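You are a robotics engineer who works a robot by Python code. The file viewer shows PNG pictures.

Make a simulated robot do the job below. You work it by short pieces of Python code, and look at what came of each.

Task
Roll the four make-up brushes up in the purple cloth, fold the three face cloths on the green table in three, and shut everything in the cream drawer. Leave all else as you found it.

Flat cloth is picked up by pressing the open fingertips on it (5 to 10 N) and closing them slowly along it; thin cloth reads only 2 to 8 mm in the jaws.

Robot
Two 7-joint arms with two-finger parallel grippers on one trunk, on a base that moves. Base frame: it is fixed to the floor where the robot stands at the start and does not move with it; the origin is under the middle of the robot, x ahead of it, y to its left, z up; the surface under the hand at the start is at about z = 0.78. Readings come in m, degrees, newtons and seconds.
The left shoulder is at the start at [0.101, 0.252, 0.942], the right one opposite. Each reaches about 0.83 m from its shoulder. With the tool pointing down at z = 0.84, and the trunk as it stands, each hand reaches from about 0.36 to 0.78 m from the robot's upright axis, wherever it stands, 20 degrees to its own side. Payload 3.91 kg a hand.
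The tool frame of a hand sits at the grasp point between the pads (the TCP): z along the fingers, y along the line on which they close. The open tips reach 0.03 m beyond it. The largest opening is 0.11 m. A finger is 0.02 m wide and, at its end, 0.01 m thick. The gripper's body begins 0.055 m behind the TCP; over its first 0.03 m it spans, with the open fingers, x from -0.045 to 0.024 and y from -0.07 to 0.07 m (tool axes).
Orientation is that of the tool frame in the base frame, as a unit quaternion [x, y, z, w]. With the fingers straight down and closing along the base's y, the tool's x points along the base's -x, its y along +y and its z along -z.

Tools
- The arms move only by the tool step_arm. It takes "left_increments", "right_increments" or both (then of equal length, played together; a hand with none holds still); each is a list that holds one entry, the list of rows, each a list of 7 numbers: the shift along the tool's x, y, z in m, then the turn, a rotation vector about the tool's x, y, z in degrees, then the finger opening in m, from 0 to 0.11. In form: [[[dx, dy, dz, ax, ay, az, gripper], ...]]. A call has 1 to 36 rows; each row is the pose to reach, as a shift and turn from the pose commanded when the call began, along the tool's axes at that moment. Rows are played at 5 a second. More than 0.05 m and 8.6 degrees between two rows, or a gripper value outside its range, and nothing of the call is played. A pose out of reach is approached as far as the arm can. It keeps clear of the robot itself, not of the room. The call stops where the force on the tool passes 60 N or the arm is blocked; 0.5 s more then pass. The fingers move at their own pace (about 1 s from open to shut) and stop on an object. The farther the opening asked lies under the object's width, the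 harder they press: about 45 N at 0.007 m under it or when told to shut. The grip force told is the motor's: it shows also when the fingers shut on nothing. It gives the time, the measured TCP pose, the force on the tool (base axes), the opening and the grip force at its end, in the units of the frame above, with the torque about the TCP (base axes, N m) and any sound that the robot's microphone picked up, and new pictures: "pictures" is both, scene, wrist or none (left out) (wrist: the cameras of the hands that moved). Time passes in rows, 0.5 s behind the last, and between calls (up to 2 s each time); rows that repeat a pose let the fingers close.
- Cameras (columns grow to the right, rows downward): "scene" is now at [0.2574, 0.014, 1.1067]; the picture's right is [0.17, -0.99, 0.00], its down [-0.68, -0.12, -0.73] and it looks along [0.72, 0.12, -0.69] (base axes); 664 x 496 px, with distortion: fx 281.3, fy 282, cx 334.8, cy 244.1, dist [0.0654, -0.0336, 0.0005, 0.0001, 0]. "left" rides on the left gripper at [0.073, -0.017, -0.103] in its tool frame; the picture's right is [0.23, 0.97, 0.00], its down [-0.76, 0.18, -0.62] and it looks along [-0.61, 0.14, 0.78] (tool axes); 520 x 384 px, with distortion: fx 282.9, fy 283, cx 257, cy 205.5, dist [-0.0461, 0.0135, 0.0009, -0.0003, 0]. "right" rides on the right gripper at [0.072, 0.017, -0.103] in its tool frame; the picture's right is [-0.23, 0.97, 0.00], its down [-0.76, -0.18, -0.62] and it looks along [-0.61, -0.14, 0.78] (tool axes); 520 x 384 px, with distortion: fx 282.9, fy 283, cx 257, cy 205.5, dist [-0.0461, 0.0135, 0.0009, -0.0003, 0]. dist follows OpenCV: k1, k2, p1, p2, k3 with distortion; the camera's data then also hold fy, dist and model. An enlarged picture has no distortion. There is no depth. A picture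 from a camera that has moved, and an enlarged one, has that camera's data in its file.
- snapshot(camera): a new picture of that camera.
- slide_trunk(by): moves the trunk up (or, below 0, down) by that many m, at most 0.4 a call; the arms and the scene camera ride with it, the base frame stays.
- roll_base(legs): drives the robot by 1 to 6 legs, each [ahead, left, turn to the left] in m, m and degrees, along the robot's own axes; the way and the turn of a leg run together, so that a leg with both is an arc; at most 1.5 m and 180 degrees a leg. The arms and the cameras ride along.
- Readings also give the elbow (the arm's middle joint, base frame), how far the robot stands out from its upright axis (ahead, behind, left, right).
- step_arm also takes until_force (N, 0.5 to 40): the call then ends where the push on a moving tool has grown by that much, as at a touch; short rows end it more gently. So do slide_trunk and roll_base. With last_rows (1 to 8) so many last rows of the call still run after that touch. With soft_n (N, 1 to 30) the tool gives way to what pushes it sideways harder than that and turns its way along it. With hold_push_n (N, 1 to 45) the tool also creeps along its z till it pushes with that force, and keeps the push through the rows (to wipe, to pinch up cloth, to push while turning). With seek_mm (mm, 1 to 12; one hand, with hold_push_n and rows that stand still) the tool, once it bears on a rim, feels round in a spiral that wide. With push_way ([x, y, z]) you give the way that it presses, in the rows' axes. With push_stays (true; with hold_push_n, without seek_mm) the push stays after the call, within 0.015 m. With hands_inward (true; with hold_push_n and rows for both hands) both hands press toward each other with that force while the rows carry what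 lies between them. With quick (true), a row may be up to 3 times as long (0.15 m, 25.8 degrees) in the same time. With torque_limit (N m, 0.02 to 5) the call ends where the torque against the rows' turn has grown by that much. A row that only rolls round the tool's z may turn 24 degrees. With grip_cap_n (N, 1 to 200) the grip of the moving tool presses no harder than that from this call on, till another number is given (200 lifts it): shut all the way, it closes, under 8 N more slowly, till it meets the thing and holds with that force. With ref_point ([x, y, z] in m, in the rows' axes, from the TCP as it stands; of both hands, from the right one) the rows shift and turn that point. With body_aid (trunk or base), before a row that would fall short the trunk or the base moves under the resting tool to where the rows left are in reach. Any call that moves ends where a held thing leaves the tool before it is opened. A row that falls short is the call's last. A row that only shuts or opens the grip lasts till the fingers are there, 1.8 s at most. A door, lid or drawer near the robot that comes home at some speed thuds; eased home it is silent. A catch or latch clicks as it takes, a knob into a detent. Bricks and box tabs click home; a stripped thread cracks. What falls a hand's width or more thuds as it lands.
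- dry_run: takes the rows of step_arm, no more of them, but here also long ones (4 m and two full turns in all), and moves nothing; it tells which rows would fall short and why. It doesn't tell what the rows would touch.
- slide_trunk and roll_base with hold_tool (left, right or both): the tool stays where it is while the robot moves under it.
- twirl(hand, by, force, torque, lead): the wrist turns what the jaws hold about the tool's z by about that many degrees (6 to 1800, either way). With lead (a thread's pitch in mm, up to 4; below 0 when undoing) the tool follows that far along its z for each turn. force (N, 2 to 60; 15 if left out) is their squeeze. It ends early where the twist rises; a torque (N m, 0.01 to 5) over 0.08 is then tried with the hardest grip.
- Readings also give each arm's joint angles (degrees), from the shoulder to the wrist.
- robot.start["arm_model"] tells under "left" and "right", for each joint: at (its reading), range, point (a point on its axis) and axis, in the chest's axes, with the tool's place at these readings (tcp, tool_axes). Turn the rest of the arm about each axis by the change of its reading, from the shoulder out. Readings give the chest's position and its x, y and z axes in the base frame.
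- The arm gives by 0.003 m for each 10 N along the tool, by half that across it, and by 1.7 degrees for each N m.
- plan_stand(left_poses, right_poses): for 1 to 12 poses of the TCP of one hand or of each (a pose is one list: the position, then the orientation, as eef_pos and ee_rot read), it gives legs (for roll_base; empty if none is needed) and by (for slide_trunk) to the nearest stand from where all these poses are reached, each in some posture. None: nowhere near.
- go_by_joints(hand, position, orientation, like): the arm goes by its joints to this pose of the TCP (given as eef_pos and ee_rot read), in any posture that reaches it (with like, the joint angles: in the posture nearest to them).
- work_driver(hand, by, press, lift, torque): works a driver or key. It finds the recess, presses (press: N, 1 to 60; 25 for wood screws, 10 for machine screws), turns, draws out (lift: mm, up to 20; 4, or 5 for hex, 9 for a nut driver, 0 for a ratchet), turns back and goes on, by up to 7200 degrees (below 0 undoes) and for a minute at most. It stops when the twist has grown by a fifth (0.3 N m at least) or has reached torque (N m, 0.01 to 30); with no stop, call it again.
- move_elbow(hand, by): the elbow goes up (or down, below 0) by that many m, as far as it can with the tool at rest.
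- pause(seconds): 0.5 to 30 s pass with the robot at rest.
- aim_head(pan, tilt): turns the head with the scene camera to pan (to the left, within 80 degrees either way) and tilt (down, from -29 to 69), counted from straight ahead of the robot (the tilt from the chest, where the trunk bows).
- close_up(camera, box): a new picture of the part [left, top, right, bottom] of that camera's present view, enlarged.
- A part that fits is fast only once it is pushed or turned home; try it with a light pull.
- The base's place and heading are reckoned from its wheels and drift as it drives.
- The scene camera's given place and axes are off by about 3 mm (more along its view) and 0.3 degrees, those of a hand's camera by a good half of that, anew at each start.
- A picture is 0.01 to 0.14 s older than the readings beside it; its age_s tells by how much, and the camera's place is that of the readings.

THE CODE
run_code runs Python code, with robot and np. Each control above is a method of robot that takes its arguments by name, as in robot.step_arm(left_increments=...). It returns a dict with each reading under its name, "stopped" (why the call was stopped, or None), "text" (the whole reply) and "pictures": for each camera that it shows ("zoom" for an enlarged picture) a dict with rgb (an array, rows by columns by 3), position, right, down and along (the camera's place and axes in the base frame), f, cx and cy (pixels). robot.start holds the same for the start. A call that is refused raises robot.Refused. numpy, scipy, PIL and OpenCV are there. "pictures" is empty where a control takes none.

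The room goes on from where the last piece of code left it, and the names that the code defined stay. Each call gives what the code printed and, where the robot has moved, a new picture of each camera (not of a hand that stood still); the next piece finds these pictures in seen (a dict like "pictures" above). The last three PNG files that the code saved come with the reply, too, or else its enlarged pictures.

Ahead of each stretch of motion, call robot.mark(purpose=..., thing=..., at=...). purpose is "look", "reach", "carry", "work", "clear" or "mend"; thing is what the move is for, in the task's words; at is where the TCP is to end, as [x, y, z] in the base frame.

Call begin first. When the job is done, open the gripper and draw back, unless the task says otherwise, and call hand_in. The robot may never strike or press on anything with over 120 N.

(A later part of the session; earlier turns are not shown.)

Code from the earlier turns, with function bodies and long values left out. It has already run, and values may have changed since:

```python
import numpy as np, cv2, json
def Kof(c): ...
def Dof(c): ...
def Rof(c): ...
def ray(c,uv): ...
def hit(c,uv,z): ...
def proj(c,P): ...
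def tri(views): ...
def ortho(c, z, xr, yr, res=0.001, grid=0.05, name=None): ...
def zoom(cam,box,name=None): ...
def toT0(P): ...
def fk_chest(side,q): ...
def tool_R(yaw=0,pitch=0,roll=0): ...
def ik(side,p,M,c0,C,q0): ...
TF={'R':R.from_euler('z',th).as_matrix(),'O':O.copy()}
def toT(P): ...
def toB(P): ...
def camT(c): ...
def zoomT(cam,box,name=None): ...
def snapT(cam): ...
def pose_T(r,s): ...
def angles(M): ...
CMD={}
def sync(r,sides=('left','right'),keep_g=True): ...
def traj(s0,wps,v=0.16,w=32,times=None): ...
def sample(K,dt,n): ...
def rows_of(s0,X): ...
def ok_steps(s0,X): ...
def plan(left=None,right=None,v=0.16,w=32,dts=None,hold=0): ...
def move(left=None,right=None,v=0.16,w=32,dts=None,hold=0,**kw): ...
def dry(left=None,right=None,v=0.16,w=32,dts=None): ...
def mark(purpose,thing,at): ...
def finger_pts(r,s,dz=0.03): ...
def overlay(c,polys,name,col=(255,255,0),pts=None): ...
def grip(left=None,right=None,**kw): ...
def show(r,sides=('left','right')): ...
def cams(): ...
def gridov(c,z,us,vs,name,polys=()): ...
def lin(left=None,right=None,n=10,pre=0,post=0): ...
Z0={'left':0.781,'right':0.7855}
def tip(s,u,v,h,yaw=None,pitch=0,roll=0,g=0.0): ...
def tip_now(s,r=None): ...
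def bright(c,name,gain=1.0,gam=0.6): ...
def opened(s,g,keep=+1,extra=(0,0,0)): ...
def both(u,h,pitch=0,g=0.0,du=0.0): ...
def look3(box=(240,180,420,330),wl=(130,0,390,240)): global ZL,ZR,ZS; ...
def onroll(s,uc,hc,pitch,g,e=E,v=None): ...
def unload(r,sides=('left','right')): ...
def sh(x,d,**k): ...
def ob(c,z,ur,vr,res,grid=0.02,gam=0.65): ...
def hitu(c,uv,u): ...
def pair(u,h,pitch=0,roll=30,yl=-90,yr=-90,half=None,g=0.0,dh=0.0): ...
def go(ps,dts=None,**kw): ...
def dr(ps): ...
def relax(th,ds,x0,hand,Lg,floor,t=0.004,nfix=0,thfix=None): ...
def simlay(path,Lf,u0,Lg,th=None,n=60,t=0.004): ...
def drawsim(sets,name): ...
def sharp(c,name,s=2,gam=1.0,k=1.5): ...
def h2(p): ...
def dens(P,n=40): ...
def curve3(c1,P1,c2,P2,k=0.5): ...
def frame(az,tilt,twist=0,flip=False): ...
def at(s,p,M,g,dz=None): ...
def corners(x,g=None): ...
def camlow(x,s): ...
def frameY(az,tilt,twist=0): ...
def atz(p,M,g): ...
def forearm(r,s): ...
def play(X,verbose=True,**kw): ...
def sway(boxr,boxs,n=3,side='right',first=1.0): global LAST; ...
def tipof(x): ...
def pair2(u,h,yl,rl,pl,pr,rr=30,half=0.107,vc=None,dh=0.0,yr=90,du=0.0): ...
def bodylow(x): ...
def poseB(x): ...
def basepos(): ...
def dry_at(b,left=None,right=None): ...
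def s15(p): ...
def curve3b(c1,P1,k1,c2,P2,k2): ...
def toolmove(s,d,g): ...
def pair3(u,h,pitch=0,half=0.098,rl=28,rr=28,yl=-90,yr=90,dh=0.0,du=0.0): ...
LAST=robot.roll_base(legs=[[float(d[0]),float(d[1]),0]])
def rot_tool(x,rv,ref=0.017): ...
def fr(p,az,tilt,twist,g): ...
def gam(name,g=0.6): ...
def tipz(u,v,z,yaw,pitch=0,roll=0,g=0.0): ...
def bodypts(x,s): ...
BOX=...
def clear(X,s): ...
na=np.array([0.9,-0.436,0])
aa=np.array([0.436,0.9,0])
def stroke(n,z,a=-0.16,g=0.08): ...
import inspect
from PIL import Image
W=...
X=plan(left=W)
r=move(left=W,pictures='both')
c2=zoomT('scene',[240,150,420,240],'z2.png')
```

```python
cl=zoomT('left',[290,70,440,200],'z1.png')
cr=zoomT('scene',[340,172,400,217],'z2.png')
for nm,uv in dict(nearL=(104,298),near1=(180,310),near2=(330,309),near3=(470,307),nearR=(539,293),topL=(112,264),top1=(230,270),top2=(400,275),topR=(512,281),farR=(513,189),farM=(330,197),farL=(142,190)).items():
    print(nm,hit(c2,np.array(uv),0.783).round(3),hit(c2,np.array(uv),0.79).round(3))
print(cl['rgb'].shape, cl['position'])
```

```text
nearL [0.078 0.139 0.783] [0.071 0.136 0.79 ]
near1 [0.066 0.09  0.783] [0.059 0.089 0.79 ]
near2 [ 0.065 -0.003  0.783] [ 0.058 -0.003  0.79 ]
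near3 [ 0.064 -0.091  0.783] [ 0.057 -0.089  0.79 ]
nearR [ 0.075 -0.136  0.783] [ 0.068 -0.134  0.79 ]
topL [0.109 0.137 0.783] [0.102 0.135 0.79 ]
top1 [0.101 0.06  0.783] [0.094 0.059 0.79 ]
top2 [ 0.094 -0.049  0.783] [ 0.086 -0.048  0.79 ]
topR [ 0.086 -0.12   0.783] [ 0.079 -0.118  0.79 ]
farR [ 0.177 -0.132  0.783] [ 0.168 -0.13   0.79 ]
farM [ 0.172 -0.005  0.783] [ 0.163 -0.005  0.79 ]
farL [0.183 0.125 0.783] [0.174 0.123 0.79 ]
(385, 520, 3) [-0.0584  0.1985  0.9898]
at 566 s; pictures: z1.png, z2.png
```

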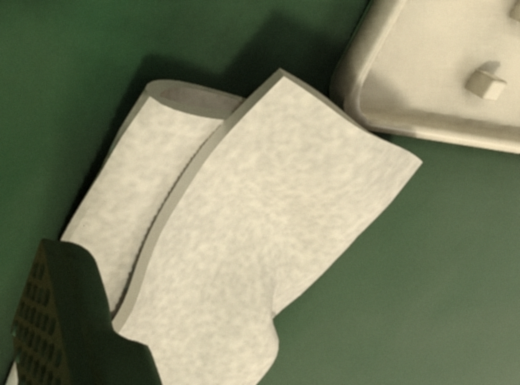

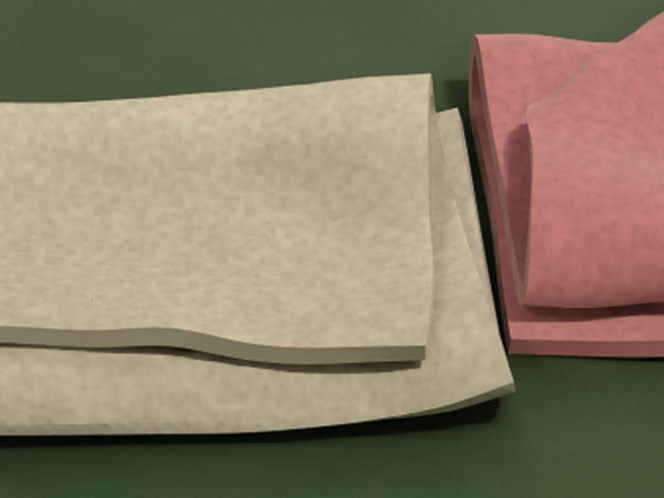

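```python
def edge(s,u_in,v,h_in,g,h_out,sgn=1,lift=0,dyaw=0,roll=0):
    th=np.arcsin((h_in-h_out)/(g+0.01))
    return tip(s,u_in-sgn*g/2*np.cos(th),v,h_in-g/2*np.sin(th)+lift,yaw=(-90 if s=='left' else 90)+dyaw,pitch=sgn*np.degrees(th),roll=roll,g=g)
def fing(x,s,g=None):
    C=corners(x,g);C[:,2]-=Z0[s]
    C=(C[[0,1,4,5]]+C[[2,3,6,7]])/2
    return C[np.argsort(C[:,0])].round(4)
hl=edge('left',0.106,0.108,0.011,0.056,0.001,lift=0.028)
hr=edge('right',0.094,-0.098,0.011,0.046,0.001,lift=0.028)
print(hl,hr);print(fing(hl,'left'));print(fing(hr,'right'))
WL=[sh(hl,[-0.03,0.005,0.03]),hl];WR=[sh(hr,[-0.05,-0.04,0.04]),hr]
X=plan(left=WL,right=WR);print(clear(X['right'],'right'),clear(X['left'],'left'))
dry(left=WL,right=WR)
mark('reach','white face cloth',hl)
r=move(left=WL,right=WR,pictures='both')
cl=snapT('left');cr=snapT('right')
cl=zoomT('left',[160,70,400,250],'z1.png');cr=zoomT('right',[120,70,360,250],'z2.png')
```

```text
[  0.0738   0.108    0.8454 -90.       8.7147   0.       0.056 ] [ 0.066  -0.098   0.8499 90.     10.2866  0.      0.046 ]
[[0.0408 0.108  0.029 ]
 [0.0506 0.108  0.0305]
 [0.106  0.108  0.039 ]
 [0.1159 0.108  0.0405]]
[[ 0.0389 -0.098   0.029 ]
 [ 0.0487 -0.098   0.0308]
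 [ 0.094  -0.098   0.039 ]
 [ 0.1038 -0.098   0.0408]]
{'table': 0.033, 'front': 0.181, 'wallR': 0.101, 'wallL': 0.345, 'back': 0.068, 'lowbody': 0.892} {'table': 0.029, 'front': 0.251, 'wallR': 0.346, 'wallL': 0.154, 'back': 0.063, 'lowbody': 0.889}
10 rows; every row is in reach
left p [0.0736 0.1084 0.8448] ang [-90.1   8.6  -0. ] F [-0.2  0.4  0.1] gap 0.0559 gf 0.1 q [116  15 -92  58  82 -79 -44]
right p [ 0.0655 -0.0975  0.8485] ang [90.1 10.1  0.2] F [ 0.1 -0.  -0.2] gap 0.0467 gf 0.1 q [ 121   10 -100   57   88  -74  -44]
  t 568.1 stopped:  ['stops so far: 1']
at 568 s; pictures: scene, right, left, z1.png, z2.png
```

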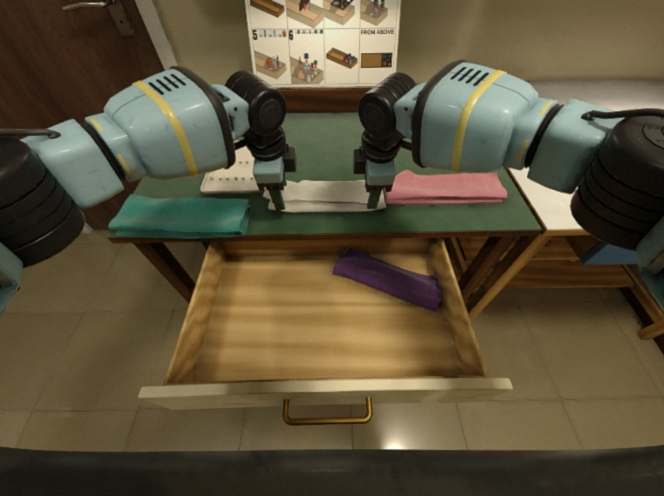

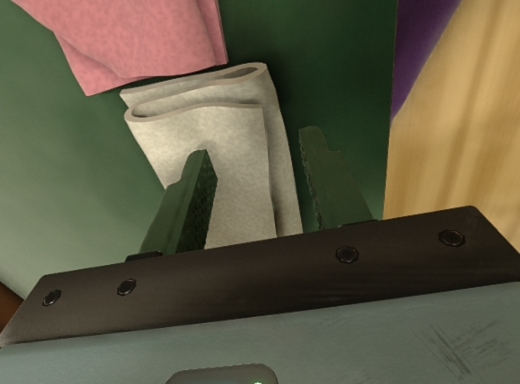

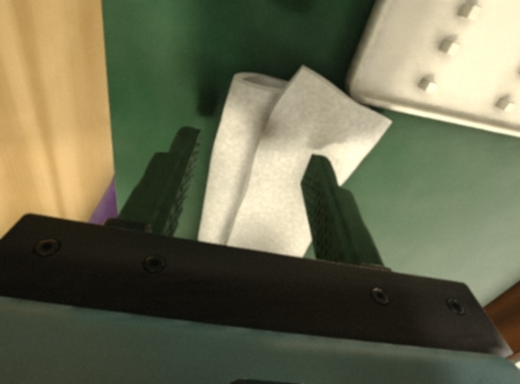

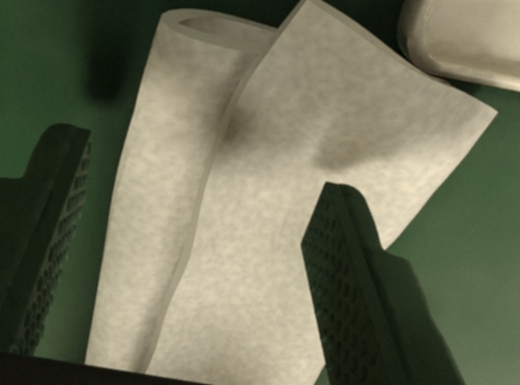

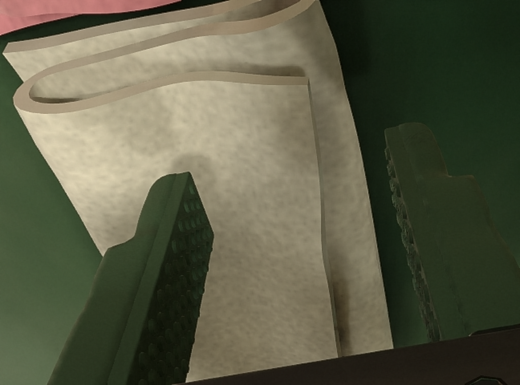

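```python
for c,s,pts in ((cl,'left',[(163,15),(130,140),(110,200),(95,300),(303,2),(235,100),(205,190),(180,280),(495,112),(400,235)]),(cr,'right',[(318,3),(345,80),(365,190),(390,340),(308,80),(320,200),(337,345),(17,100),(100,255),(5,50)])):
    for p in pts: print(s,p,hit(c,np.array(p),Z0[s]+0.007).round(3),hit(c,np.array(p),Z0[s]+0.014).round(3))
```

```text
left (163, 15) [0.063 0.14  0.788] [0.062 0.142 0.795]
left (130, 140) [0.059 0.106 0.788] [0.059 0.109 0.795]
left (110, 200) [0.056 0.086 0.788] [0.056 0.09  0.795]
left (95, 300) [0.056 0.046 0.788] [0.055 0.052 0.795]
left (303, 2) [0.097 0.15  0.788] [0.094 0.151 0.795]
left (235, 100) [0.086 0.122 0.788] [0.084 0.125 0.795]
left (205, 190) [0.084 0.093 0.788] [0.082 0.097 0.795]
left (180, 280) [0.083 0.058 0.788] [0.082 0.063 0.795]
left (495, 112) [0.166 0.132 0.788] [0.16  0.134 0.795]
left (400, 235) [0.155 0.086 0.788] [0.15  0.09  0.795]
right (318, 3) [ 0.061 -0.135  0.792] [ 0.059 -0.137  0.8  ]
right (345, 80) [ 0.058 -0.115  0.792] [ 0.057 -0.118  0.8  ]
right (365, 190) [ 0.058 -0.082  0.792] [ 0.057 -0.086  0.8  ]
right (390, 340) [ 0.059 -0.019  0.792] [ 0.057 -0.026  0.8  ]
right (308, 80) [ 0.067 -0.117  0.792] [ 0.066 -0.119  0.8  ]
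right (320, 200) [ 0.072 -0.08   0.792] [ 0.07  -0.084  0.8  ]
right (337, 345) [ 0.078 -0.018  0.792] [ 0.076 -0.025  0.8  ]
right (17, 100) [ 0.155 -0.126  0.792] [ 0.149 -0.128  0.8  ]
right (100, 255) [ 0.155 -0.068  0.792] [ 0.15  -0.073  0.8  ]
right (5, 50) [ 0.15  -0.14   0.792] [ 0.145 -0.141  0.8  ]
at 568 s; pictures: none, as the robot has not moved
```

```python
print(CMD, LAST.get('time', None))
tl=edge('left',0.103,0.108,0.011,0.053,0.001,lift=-0.002)
tr=edge('right',0.094,-0.098,0.011,0.046,0.001,lift=-0.002)
mark('reach','white face cloth',tl)
r=play(lin(left=tl,right=tr,n=7,post=2),until_force=4,pictures='wrist')
for s in ('left','right'):
    p,M=pose_T(r,s);x=np.r_[p,angles(M),r[s+'_finger_gap']];print(s,fing(x,s).tolist(),r.get(s+'_torque'))
cl=zoomT('left',[160,70,400,250],'z1.png');cr=zoomT('right',[120,70,360,250],'z2.png')
```

```text
{'left': array([  0.0738,   0.108 ,   0.8454, -90.    ,   8.7147,   0.    ,   0.056 ]), 'right': array([ 0.066 , -0.098 ,  0.8499, 90.    , 10.2866,  0.    ,  0.046 ])} None
left p [0.0722 0.1086 0.8157] ang [-90.    9.4   0. ] F [0.1 0.2 1.9] gap 0.0529 gf 0.4 q [114  15 -94  59  81 -76 -44]
right p [ 0.066  -0.0972  0.8197] ang [90.1 10.3  0.3] F [0.1 0.8 1.9] gap 0.0467 gf 0.4 q [ 119   10 -103   56   88  -71  -44]
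  t 570.2 stopped:  ['stops so far: 1']
left [[0.0412, 0.1087, -0.0008], [0.051, 0.1087, 0.0008], [0.1032, 0.1086, 0.0094], [0.1131, 0.1086, 0.011]] None
right [[0.0386, -0.097, -0.0013], [0.0484, -0.097, 0.0005], [0.0944, -0.097, 0.0089], [0.1042, -0.097, 0.0106]] None
at 570 s; pictures: scene, right, left, z1.png, z2.png
```

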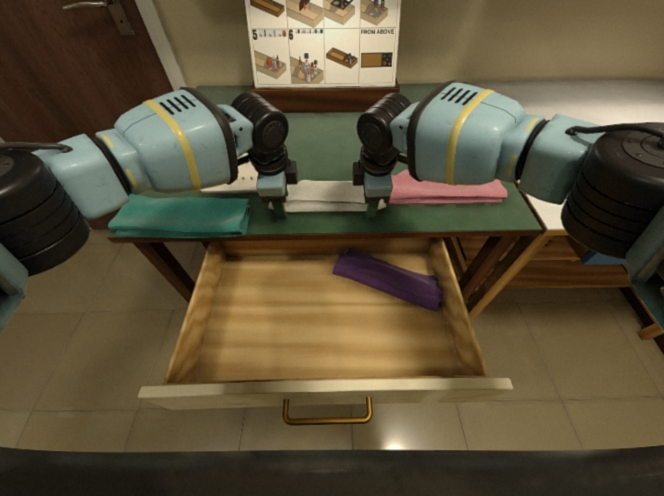

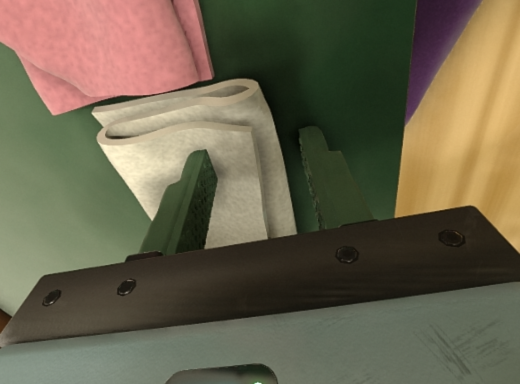

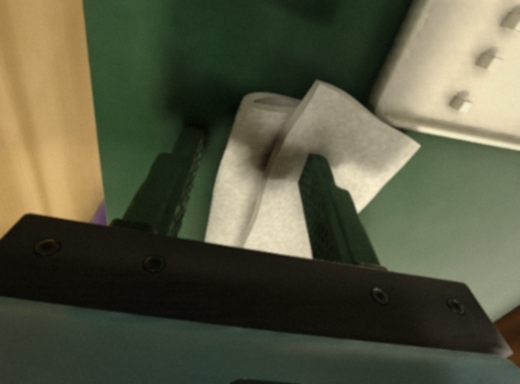

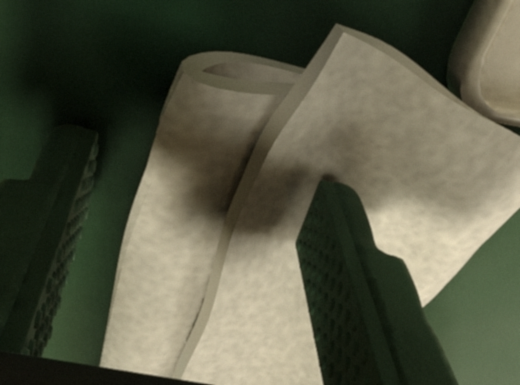

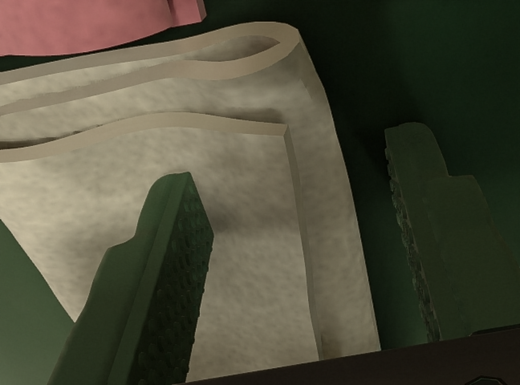

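```python
print(r['text']);print([k for k in r.keys()])
```

```text
time_s: 570.2
left_eef_pos: [0.5546, 0.189, 0.8157]
left_ee_rot: [0.635, 0.768, 0.063, 0.052]
left_force: [0.1, 0.2, 1.9]
left_mean force: [0.39, 0.22, 1.87]
left_wrist_torque: [0.04, -0.09, 0.02]
left_finger_gap: 0.0529
left_finger_force: 0.4
left_joint angles: [114.4, 15.4, -93.9, 58.6, 80.8, -75.5, -43.5]
left_elbow: [0.2561, 0.33, 1.047]
right_eef_pos: [0.5873, -0.0143, 0.8197]
right_ee_rot: [0.768, -0.634, 0.055, -0.071]
right_force: [-0.1, 0.8, 1.9]
right_mean force: [-0.14, 0.79, 1.71]
right_wrist_torque: [-0.01, -0.08, 0.0]
right_finger_gap: 0.0467
right_finger_force: 0.4
right_joint angles: [118.8, 9.8, -102.8, 56.1, 88.4, -70.6, -43.6]
right_elbow: [0.3579, -0.2518, 1.0669]
left joints allow a turn about the tool's z of: [120.0, -220.0]
right joints allow a turn about the tool's z of: [210.0, -120.0]
trunk travel left (down, up): [-0.349, 0.165]
robot x, y, heading: [-0.0882, -0.0401, 9.0]
stands out: [0.72, 0.31, 0.38, 0.36]
chest position: [-0.0326, -0.0327, 1.0955]
chest axes: [[0.8478, 0.1391, -0.5117], [-0.1619, 0.9868, 0.0], [0.5049, 0.0829, 0.8592]]
head pan, tilt: [-0.1, 52.0]
stops so far: 1
['stopped', 'text', 'time_s', 'left_eef_pos', 'left_ee_rot', 'left_force', 'left_mean force', 'left_wrist_torque', 'left_finger_gap', 'left_finger_force', 'left_joint angles', 'left_elbow', 'right_eef_pos', 'right_ee_rot', 'right_force', 'right_mean force', 'right_wrist_torque', 'right_finger_gap', 'right_finger_force', 'right_joint angles', 'right_elbow', "left joints allow a turn about the tool's z of", "right joints allow a turn about the tool's z of", 'trunk travel left (down, up)', 'robot x, y, heading', 'stands out', 'chest position', 'chest axes', 'head pan, tilt', 'stops so far', 'pictures']
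at 570 s; pictures: none, as the robot has not moved
```

```python
def edge2(s,u_in,v,h_in,g,h_out,sgn=1,gc=None,thmax=20,dyaw=0):
    th=min(np.arcsin(min(1,(h_in-h_out)/g)),np.radians(thmax))
    return tip(s,u_in-sgn*g/2*np.cos(th),v,h_in-g/2*np.sin(th),yaw=(-90 if s=='left' else 90)+dyaw,pitch=sgn*np.degrees(th),g=g if gc is None else gc)
def closing(s,u0,u1,v,g0,h_in,h_out,sgn=1,n=8,pre=2,gend=0.015,dyaw=0):
    X=[edge2(s,u0,v,h_in,g0,h_out,sgn,dyaw=dyaw)]*pre
    for i in range(n):
        t=(i+1)/n;X.append(edge2(s,u0+(u1-u0)*t,v,h_in,g0+(gend-g0)*t,h_out,sgn,dyaw=dyaw))
    X+=[edge2(s,u1,v,h_in,gend,h_out,sgn,gc=gc,dyaw=dyaw) for gc in (0.008,0.0,0.0)]
    return np.array(X)
X={'left':closing('left',0.103,0.098,0.108,0.053,0.0075,0.0003),'right':closing('right',0.094,0.094,-0.098,0.046,0.0072,0.0)}
print(X['left'].round(4))
mark('reach','white face cloth',X['left'][-1])
r=play(X,hold_push_n=5,grip_cap_n=20,pictures='wrist')
unload(r)
for s in ('left','right'):
    p,M=pose_T(r,s);x=np.r_[p,angles(M),r[s+'_finger_gap']];print(s,fing(x,s).tolist(),r.get(s+'_wrist_torque'))
cl=zoomT('left',[160,70,400,250],'z1.png');cr=zoomT('right',[120,70,360,250],'z2.png')
```

```text
[[  0.0727   0.108    0.8146 -90.       7.8077   0.       0.053 ]
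 [  0.0727   0.108    0.8146 -90.       7.8077   0.       0.053 ]
 [  0.074    0.108    0.8146 -90.       8.5819   0.       0.0482]
 [  0.0753   0.108    0.8145 -90.       9.5273   0.       0.0435]
 [  0.0765   0.108    0.8144 -90.      10.7082   0.       0.0388]
 [  0.0775   0.108    0.8142 -90.      12.2258   0.       0.034 ]
 [  0.0783   0.108    0.814  -90.      14.25     0.       0.0292]
 [  0.0787   0.108    0.8136 -90.      17.0902   0.       0.0245]
 [  0.0791   0.108    0.8133 -90.      20.       0.       0.0197]
 [  0.0807   0.108    0.8141 -90.      20.       0.       0.015 ]
 [  0.0807   0.108    0.8141 -90.      20.       0.       0.008 ]
 [  0.0807   0.108    0.8141 -90.      20.       0.       0.    ]
 [  0.0807   0.108    0.8141 -90.      20.       0.       0.    ]]
left p [0.0796 0.1083 0.816 ] ang [-90.2  20.2  -0.4] F [-2.6 -0.   7.1] gap 0.0107 gf 18.1 q [114  19 -96  68  70 -68 -35]
right p [ 0.0766 -0.0975  0.8203] ang [89.9 20.   0.1] F [-0.   0.8  4.7] gap 0.0122 gf 16.8 q [ 119   12 -105   64   79  -64  -35]
  t 573.8 stopped:  ['stops so far: 1']
left [[0.0755, 0.1082, 0.0015], [0.0849, 0.1082, 0.005], [0.095, 0.1081, 0.0087], [0.1044, 0.1081, 0.0121]] [0.04, -0.04, 0.0]
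right [[0.0717, -0.0974, 0.0011], [0.0811, -0.0974, 0.0045], [0.0925, -0.0975, 0.0087], [0.1019, -0.0975, 0.0121]] [0.01, -0.09, -0.02]
at 574 s; pictures: scene, right, left, z1.png, z2.png
```

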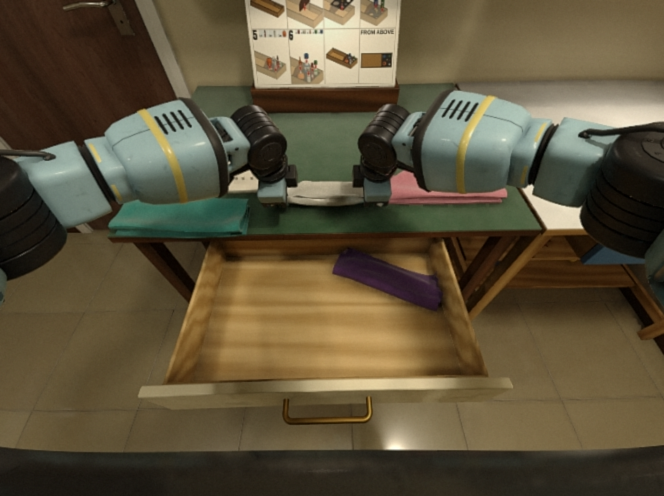

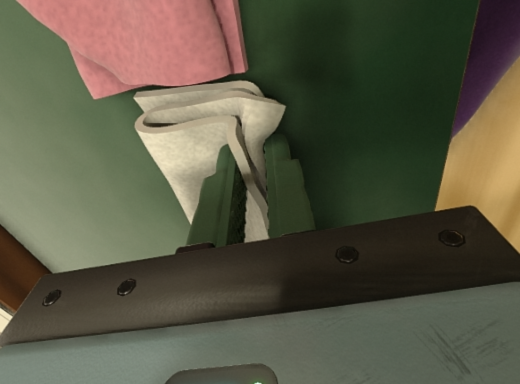

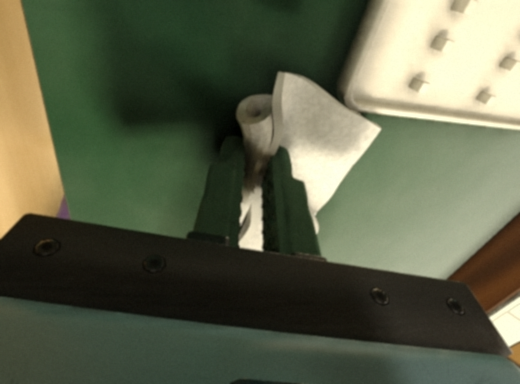

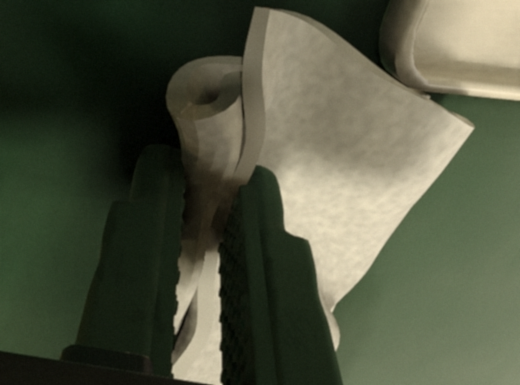

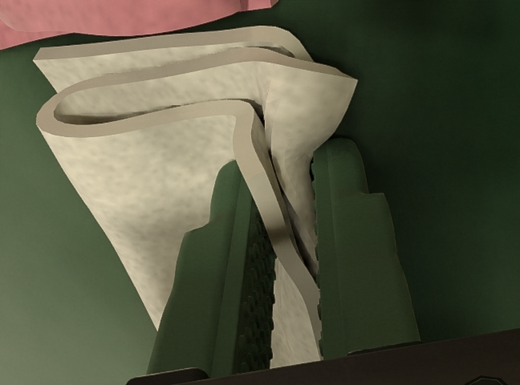

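```python
def two(u,vc,z,pitch,half,g=0.0,roll=0,du=0):
    "both hands, z in left-arm terms (fingertip)"
    return (tipz(u+du,vc+half,z,-90,pitch,roll,g),tipz(u-du,vc-half,z+0.0045,90,pitch,-roll,g))
P=[two(0.092,0.005,0.82,19,0.1025),two(0.085,0.005,0.875,16,0.102),two(0.06,0.012,0.915,12,0.102)]
mark('carry','white face cloth',P[-1][0])
r=move(left=[p[0] for p in P],right=[p[1] for p in P],dts=[0.6,0.6,0.6],pictures='both')
c=zoomT('scene',[250,130,410,250],'z1.png')
```

```text
left p [0.0543 0.1148 0.9437] ang [-90.2  12.   -0.1] F [-0.3 -0.1 -0.1] gap 0.0081 gf 17.8 q [125  21 -89  71  84 -86 -38]
right p [ 0.0543 -0.0892  0.9478] ang [90.  11.6 -0.2] F [ 0.1  0.9 -0.5] gap 0.0107 gf 16.5 q [130  12 -98  63  91 -82 -40]
  t 576.1 stopped:  ['stops so far: 1']
at 577 s; pictures: scene, right, left, z1.png
```

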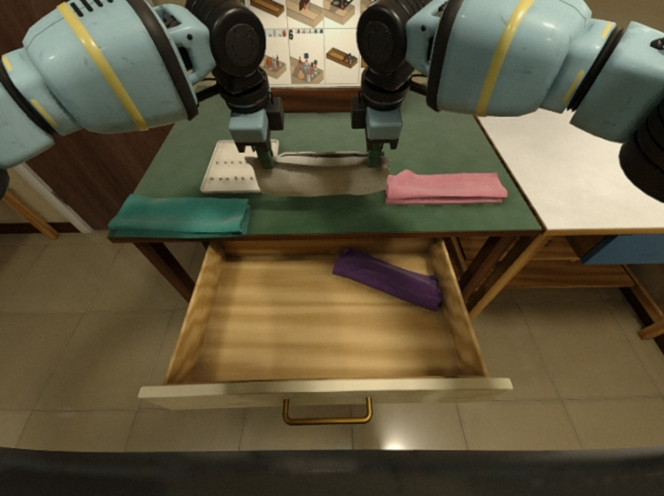

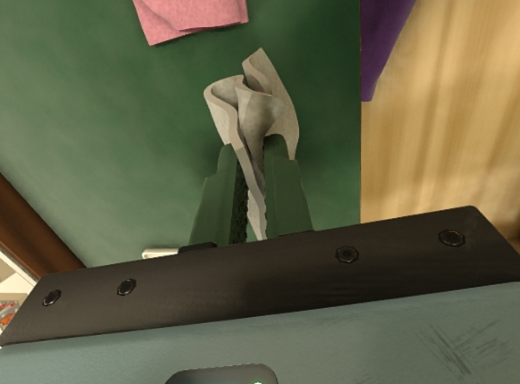

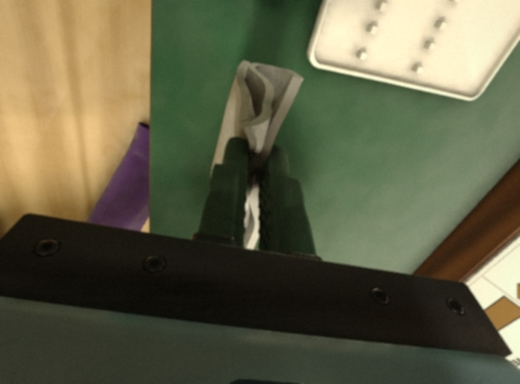

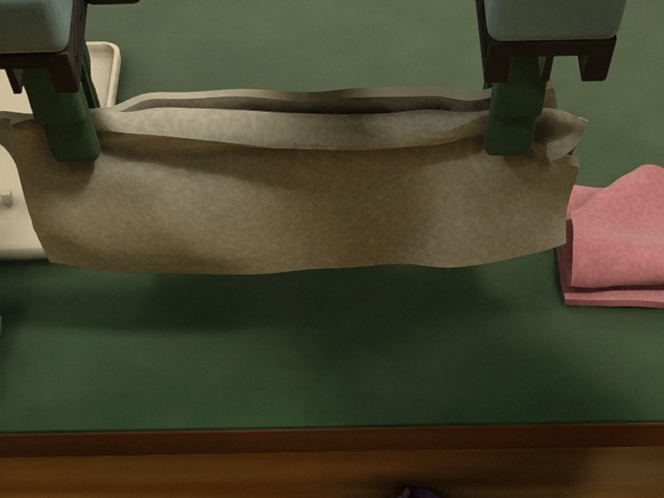

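```python
HF=-0.137
vc=0.107;hf=0.102
P=[two(-0.02,0.06,0.895,15,hf),two(-0.05,0.10,0.80,24,hf),two(-0.048,vc,0.738,27,hf),two(-0.058,vc,0.712,26,hf),two(-0.087,vc,0.690,24,hf),two(-0.116,vc,0.669,22,hf),two(-0.134,vc,0.658,20,hf)]
dts=[0.8,0.9,0.7,0.4,0.5,0.5,0.5]
X=plan(left=[p[0] for p in P],right=[p[1] for p in P],dts=dts)
print(clear(X['left'],'left'),clear(X['right'],'right'))
dry(left=[p[0] for p in P],right=[p[1] for p in P],dts=dts)
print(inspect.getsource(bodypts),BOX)
```

```text
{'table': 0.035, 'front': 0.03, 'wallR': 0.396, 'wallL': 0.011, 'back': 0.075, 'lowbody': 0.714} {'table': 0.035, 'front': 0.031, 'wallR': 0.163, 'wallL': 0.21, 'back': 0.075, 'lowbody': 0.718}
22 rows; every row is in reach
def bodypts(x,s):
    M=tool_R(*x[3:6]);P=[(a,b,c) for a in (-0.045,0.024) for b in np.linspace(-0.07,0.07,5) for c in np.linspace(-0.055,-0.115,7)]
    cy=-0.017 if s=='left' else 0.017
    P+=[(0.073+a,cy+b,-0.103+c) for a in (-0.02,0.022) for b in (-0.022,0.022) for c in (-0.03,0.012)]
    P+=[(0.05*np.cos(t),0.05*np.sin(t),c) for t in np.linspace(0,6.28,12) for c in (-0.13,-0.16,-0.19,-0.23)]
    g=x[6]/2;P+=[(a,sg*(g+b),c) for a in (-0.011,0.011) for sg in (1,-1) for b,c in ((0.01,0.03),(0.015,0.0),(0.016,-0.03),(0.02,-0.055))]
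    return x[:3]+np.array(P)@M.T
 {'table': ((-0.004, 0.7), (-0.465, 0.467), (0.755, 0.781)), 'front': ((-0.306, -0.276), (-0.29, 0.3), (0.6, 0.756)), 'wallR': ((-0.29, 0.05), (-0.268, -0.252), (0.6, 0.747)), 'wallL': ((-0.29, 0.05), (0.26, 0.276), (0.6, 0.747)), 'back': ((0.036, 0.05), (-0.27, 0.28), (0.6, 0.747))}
at 577 s; pictures: scene
```

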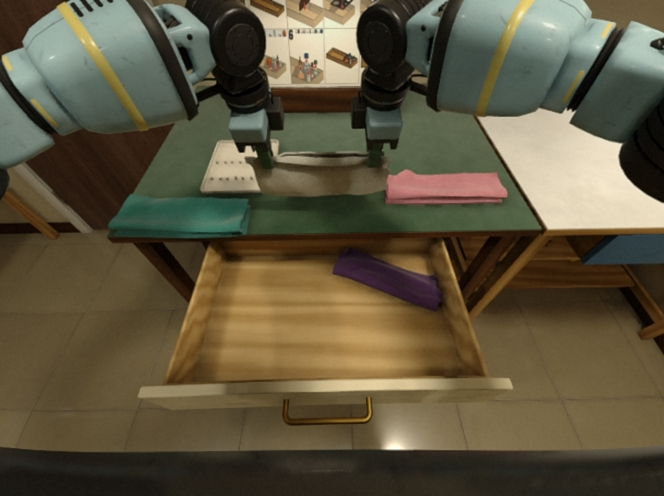

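```python
def two(u,vc,z,pitch,half,g=0.0,rl=0,rr=0,du=0,yaw=0):
    return (tipz(u+du,vc+half,z,-90+yaw,pitch,rl,g),tipz(u-du,vc-half,z+0.0045,90+yaw,pitch,rr,g))
def go2(P,dts,**kw): return move(left=[p[0] for p in P],right=[p[1] for p in P],dts=dts,**kw)
def chk2(P,dts,base=None):
    X=plan(left=[p[0] for p in P],right=[p[1] for p in P],dts=dts)
    print(clear(X['left'],'left'),clear(X['right'],'right'))
    if base is None: dry(left=[p[0] for p in P],right=[p[1] for p in P],dts=dts)
P=[two(-0.02,0.06,0.895,15,hf),two(-0.05,0.10,0.80,24,hf,rl=3),two(-0.05,vc,0.736,27,hf,rl=4)]
mark('carry','white face cloth',two(-0.134,vc,0.658,20,hf)[0])
r=go2(P,[0.8,0.9,0.8],pictures='both')
c=zoomT('scene',[200,200,370,330],'z1.png')
```

```text
left p [-0.0629  0.2075  0.7622] ang [-89.9  27.1   4.2] F [-0.1 -0.5 -0.1] gap 0.0079 gf 17.5 q [ 109   46 -103  112   45  -71  -10]
right p [-0.0636  0.0055  0.7659] ang [90.1 26.8 -0.1] F [ 0.1  0.4 -0.2] gap 0.0105 gf 17.6 q [ 118    7 -113   92   57  -68    6]
  t 580.0 stopped:  ['stops so far: 1']
at 580 s; pictures: scene, right, left, z1.png
```

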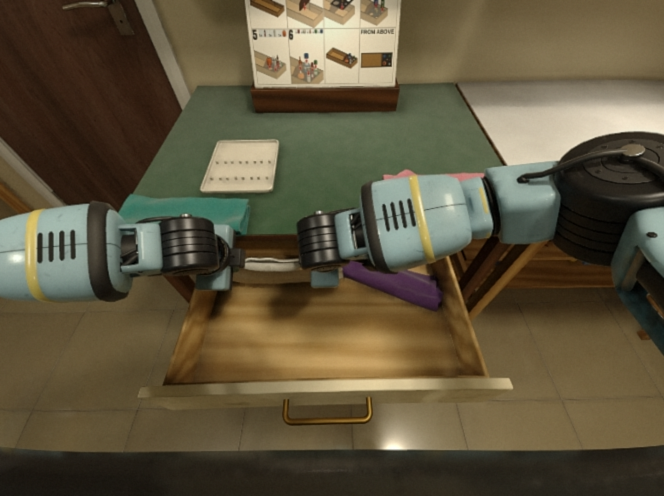

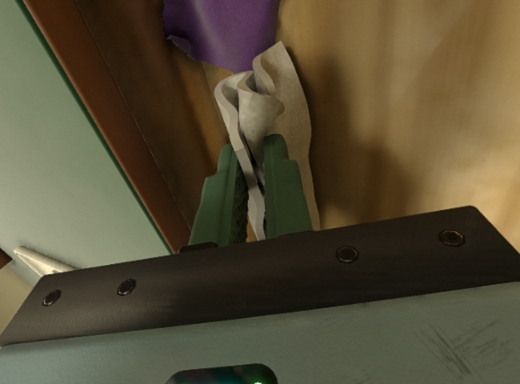

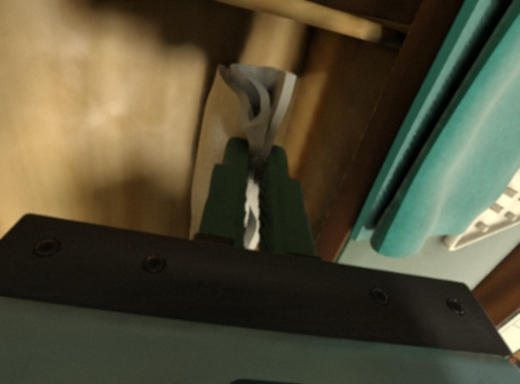

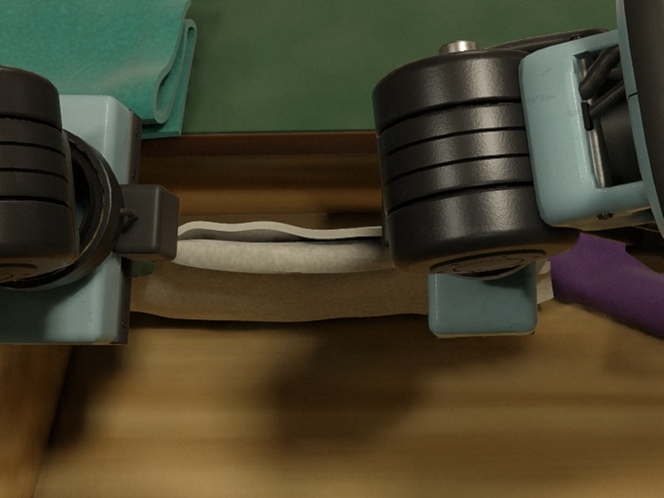

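```python
cr=camT(seen['right']);cl=camT(seen['left'])
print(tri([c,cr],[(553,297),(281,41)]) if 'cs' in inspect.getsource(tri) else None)
for z in (0.655,0.665,0.675): print(z,hit(c,np.array([[200,320],[300,320],[400,316],[553,297]]),z).round(3).tolist(),hit(cr,np.array([[281,41],[305,100],[315,200]]),z+0.0045).round(3).tolist())
```

```text
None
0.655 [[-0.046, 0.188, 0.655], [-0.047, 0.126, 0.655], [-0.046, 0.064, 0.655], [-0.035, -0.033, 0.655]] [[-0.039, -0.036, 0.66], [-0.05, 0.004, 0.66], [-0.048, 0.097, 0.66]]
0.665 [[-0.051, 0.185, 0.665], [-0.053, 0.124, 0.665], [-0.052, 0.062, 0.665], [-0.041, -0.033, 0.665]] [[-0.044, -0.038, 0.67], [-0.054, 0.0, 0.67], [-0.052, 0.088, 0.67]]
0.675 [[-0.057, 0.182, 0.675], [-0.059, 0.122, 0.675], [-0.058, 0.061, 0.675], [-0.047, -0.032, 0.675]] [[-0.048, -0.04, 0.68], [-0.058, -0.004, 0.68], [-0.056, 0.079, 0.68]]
at 580 s; pictures: none, as the robot has not moved
```

```python
P=[two(-0.063,vc,0.713,26,hf,rl=4),two(-0.091,vc,0.691,24,hf,rl=4),two(-0.119,vc,0.670,22,hf,rl=4),two(-0.137,vc,0.659,20,hf,rl=4)]
dts=[0.5,0.5,0.5,0.6]
chk2(P,dts)
r=go2(P,dts,pictures='both')
cl=zoomT('left',[130,30,400,250],'z1.png');cr=zoomT('right',[100,30,370,250],'z2.png')
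```

```text
{'table': 0.044, 'front': 0.026, 'wallR': 0.407, 'wallL': 0.017, 'back': 0.08, 'lowbody': 0.712} {'table': 0.043, 'front': 0.029, 'wallR': 0.163, 'wallL': 0.21, 'back': 0.08, 'lowbody': 0.719}
11 rows; every row is in reach
left p [-0.1462  0.2068  0.6871] ang [-89.9  20.2   4.2] F [ 0.6 -0.1  2. ] gap 0.0081 gf 18.0 q [ 100   46 -107  117   39  -71   -3]
right p [-0.1476  0.0055  0.6909] ang [90.2 20.1  0.3] F [0.4 0.5 0.9] gap 0.0105 gf 17.5 q [ 110    6 -117   98   53  -68   15]
  t 583.0 stopped:  ['stops so far: 1']
at 583 s; pictures: scene, right, left, z1.png, z2.png
```

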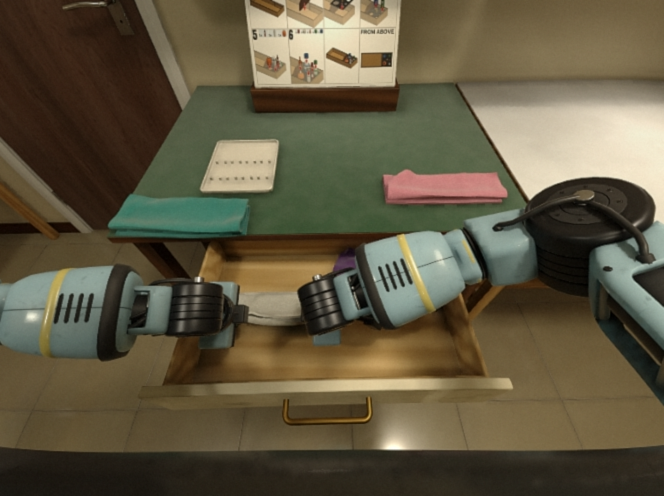

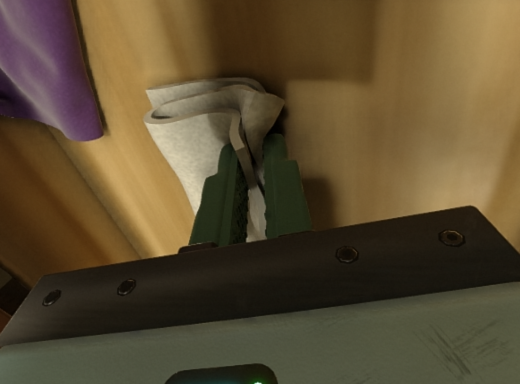

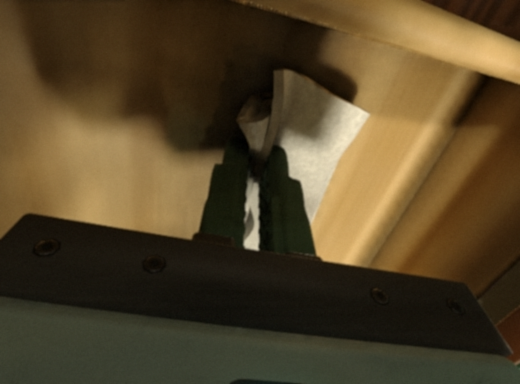

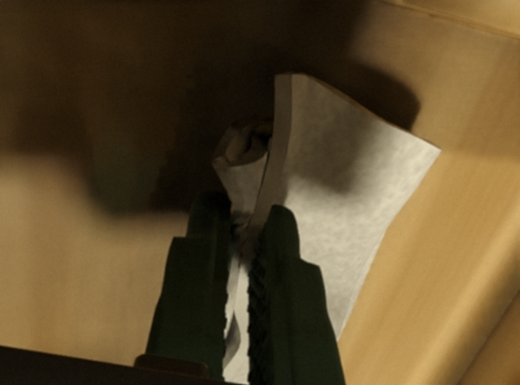

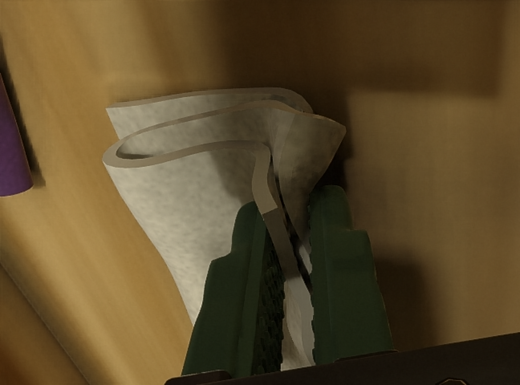

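```python
P=[two(-0.150,vc,0.661,13,hf,g=0.034,rl=4),two(-0.163,vc,0.664,8,hf,g=0.052,rl=4),two(-0.168,vc,0.70,6,hf,g=0.056,rl=3),two(-0.14,0.08,0.80,6,hf,g=0.055,rl=0),two(-0.08,0.03,0.87,8,0.104,g=0.05)]
dts=[0.6,0.5,0.5,0.7,0.8]
chk2(P,dts)
mark('clear','white face cloth',P[-1][0])
r=go2(P,dts,pictures='both')
c=zoomT('scene',[190,230,370,365],'z1.png')
c2=zoomT('scene',[375,140,525,240],'z2.png')
```

```text
{'table': 0.095, 'front': 0.028, 'wallR': 0.393, 'wallL': 0.019, 'back': 0.137, 'lowbody': 0.714} {'table': 0.096, 'front': 0.03, 'wallR': 0.163, 'wallL': 0.21, 'back': 0.137, 'lowbody': 0.722}
16 rows; every row is in reach
left p [-0.0834  0.1338  0.8996] ang [-89.8   7.7   0. ] F [-0.2 -0.1  0.1] gap 0.0502 gf 0.0 q [122  36 -91 107  84 -87 -17]
right p [-0.0837 -0.0737  0.9035] ang [90.1  7.6  0. ] F [-0.   0.3 -0.3] gap 0.0501 gf 0.0 q [ 130   22 -100   99   90  -80  -15]
  t 586.8 stopped:  ['stops so far: 1']
at 587 s; pictures: scene, right, left, z1.png, z2.png
```

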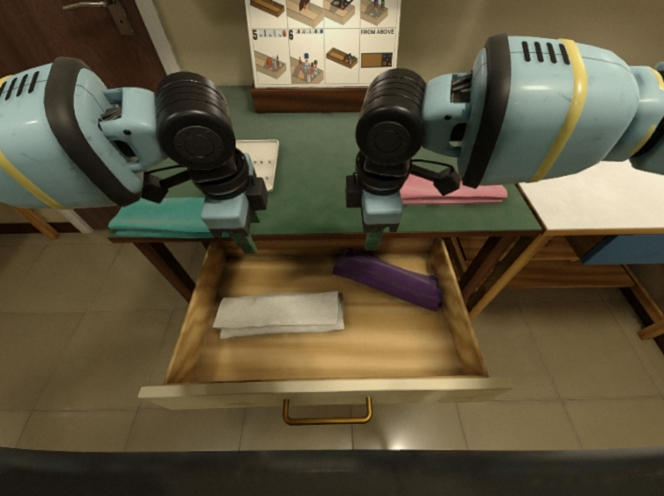

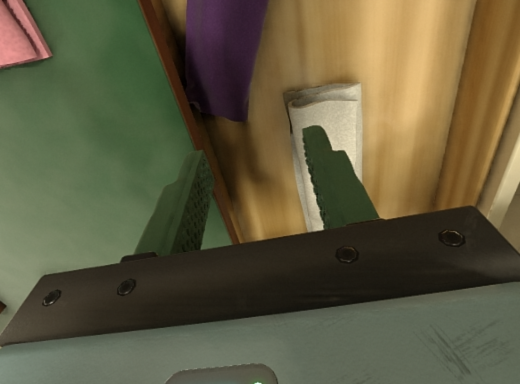

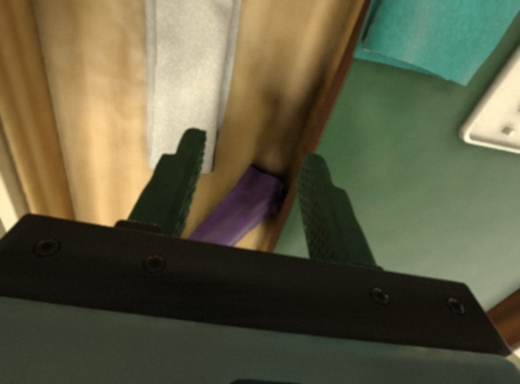

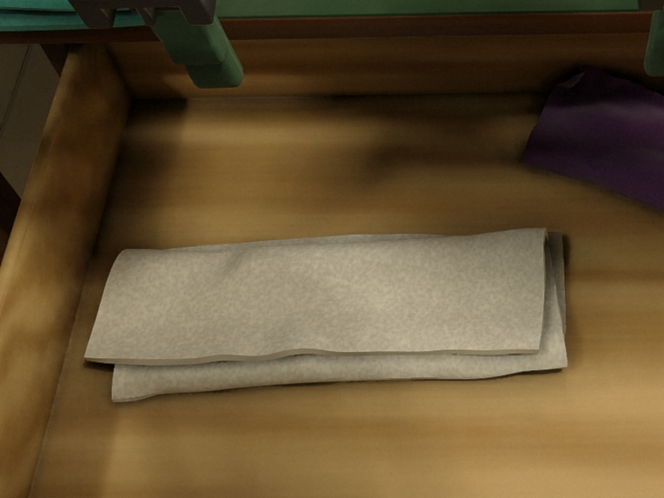

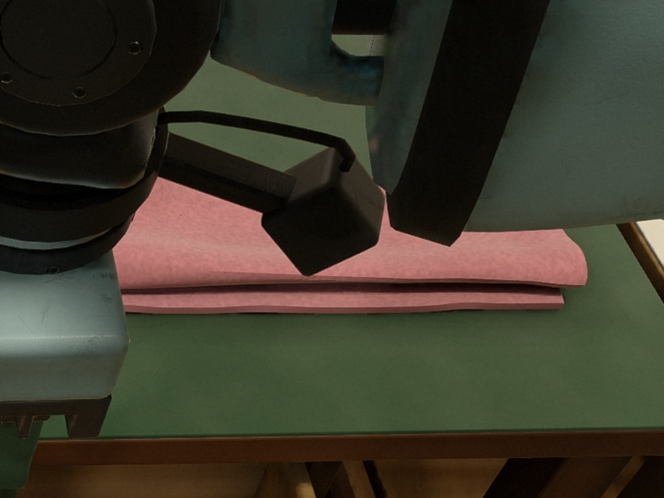

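```python
print('white',hit(c,np.array([[112,400],[330,383],[567,368],[563,233],[330,236],[120,250],[85,361]]),0.652).round(3).tolist())
print('roll corner',hit(c,np.array([[523,160],[660,207]]),0.652).round(3).tolist())
print('floor edges',hit(c,np.array([[35,490],[128,100],[330,96]]),0.645).round(3).tolist())
print('pink bottom edge',hit(c2,np.array([[130,313],[300,313],[450,309],[563,308]]),0.781).round(3).tolist())
print('pink fold2',hit(c2,np.array([[130,288],[300,283],[450,281],[586,285]]),0.789).round(3).tolist())
print(basepos(),LAST['robot x, y, heading'],TF)
B=(-0.57,-0.26)
pl=edge2('left',0.122,-0.172,0.009,0.052,0.001);pr=edge2('right',0.122,-0.375,0.009,0.052,0.001)
dry_at(B,left=[pl],right=[pr])
```

```text
white [[-0.175, 0.232, 0.652], [-0.168, 0.108, 0.652], [-0.163, -0.029, 0.652], [-0.075, -0.031, 0.652], [-0.073, 0.117, 0.652], [-0.079, 0.248, 0.652], [-0.151, 0.253, 0.652]]
roll corner [[-0.02, -0.007, 0.652], [-0.058, -0.094, 0.652]]
floor edges [[-0.221, 0.267, 0.645], [0.042, 0.27, 0.645], [0.042, 0.128, 0.645]]
pink bottom edge [[0.084, -0.178, 0.781], [0.082, -0.267, 0.781], [0.082, -0.346, 0.781], [0.081, -0.406, 0.781]]
pink fold2 [[0.094, -0.179, 0.789], [0.096, -0.268, 0.789], [0.095, -0.347, 0.789], [0.09, -0.417, 0.789]]
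[-0.6022  0.0048] [-0.0882, -0.0401, 9.0] {'R': array([[ 0.9821, -0.1885,  0.    ],
       [ 0.1885,  0.9821,  0.    ],
       [ 0.    ,  0.    ,  1.    ]]), 'O': array([0.5041, 0.0687, 0.    ])}
7 rows; every row is in reach
at 587 s; pictures: scene
```

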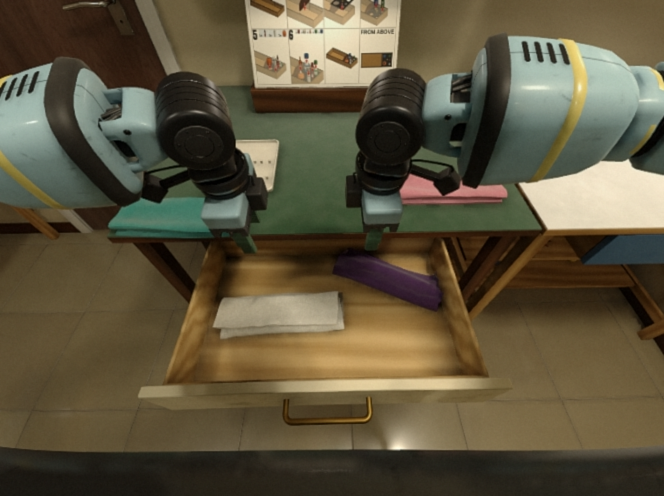

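```python
def legs_to(B,head=None):
    h=np.radians(LAST['robot x, y, heading'][2]-10.865);d=np.array(B)-basepos()
    return [[float(d@[np.cos(h),np.sin(h)]),float(d@[-np.sin(h),np.cos(h)]),0.0]]
print(legs_to(B))
mark('reach','pink face cloth',pl)
r=robot.roll_base(legs=legs_to(B));LAST=r;sync(r);print(r['stopped'],basepos(),r['robot x, y, heading'],CMD)
c=snapT('scene')
Image.fromarray(c['rgb']).resize((1328,992),Image.LANCZOS).save('s.png')
```

```text
[[0.04083130047374078, -0.26360556247096834, 0.0]]
None [-0.5638 -0.2555] [-0.0014, -0.2885, 8.9] {'left': array([ -0.0479,  -0.1277,   0.8993, -89.9548,   7.8295,   0.0736,   0.05  ]), 'right': array([-0.0483, -0.3355,  0.9034, 89.9522,  7.5755,  0.0095,  0.05  ])}
at 590 s; pictures: scene, right, left, s.png
```

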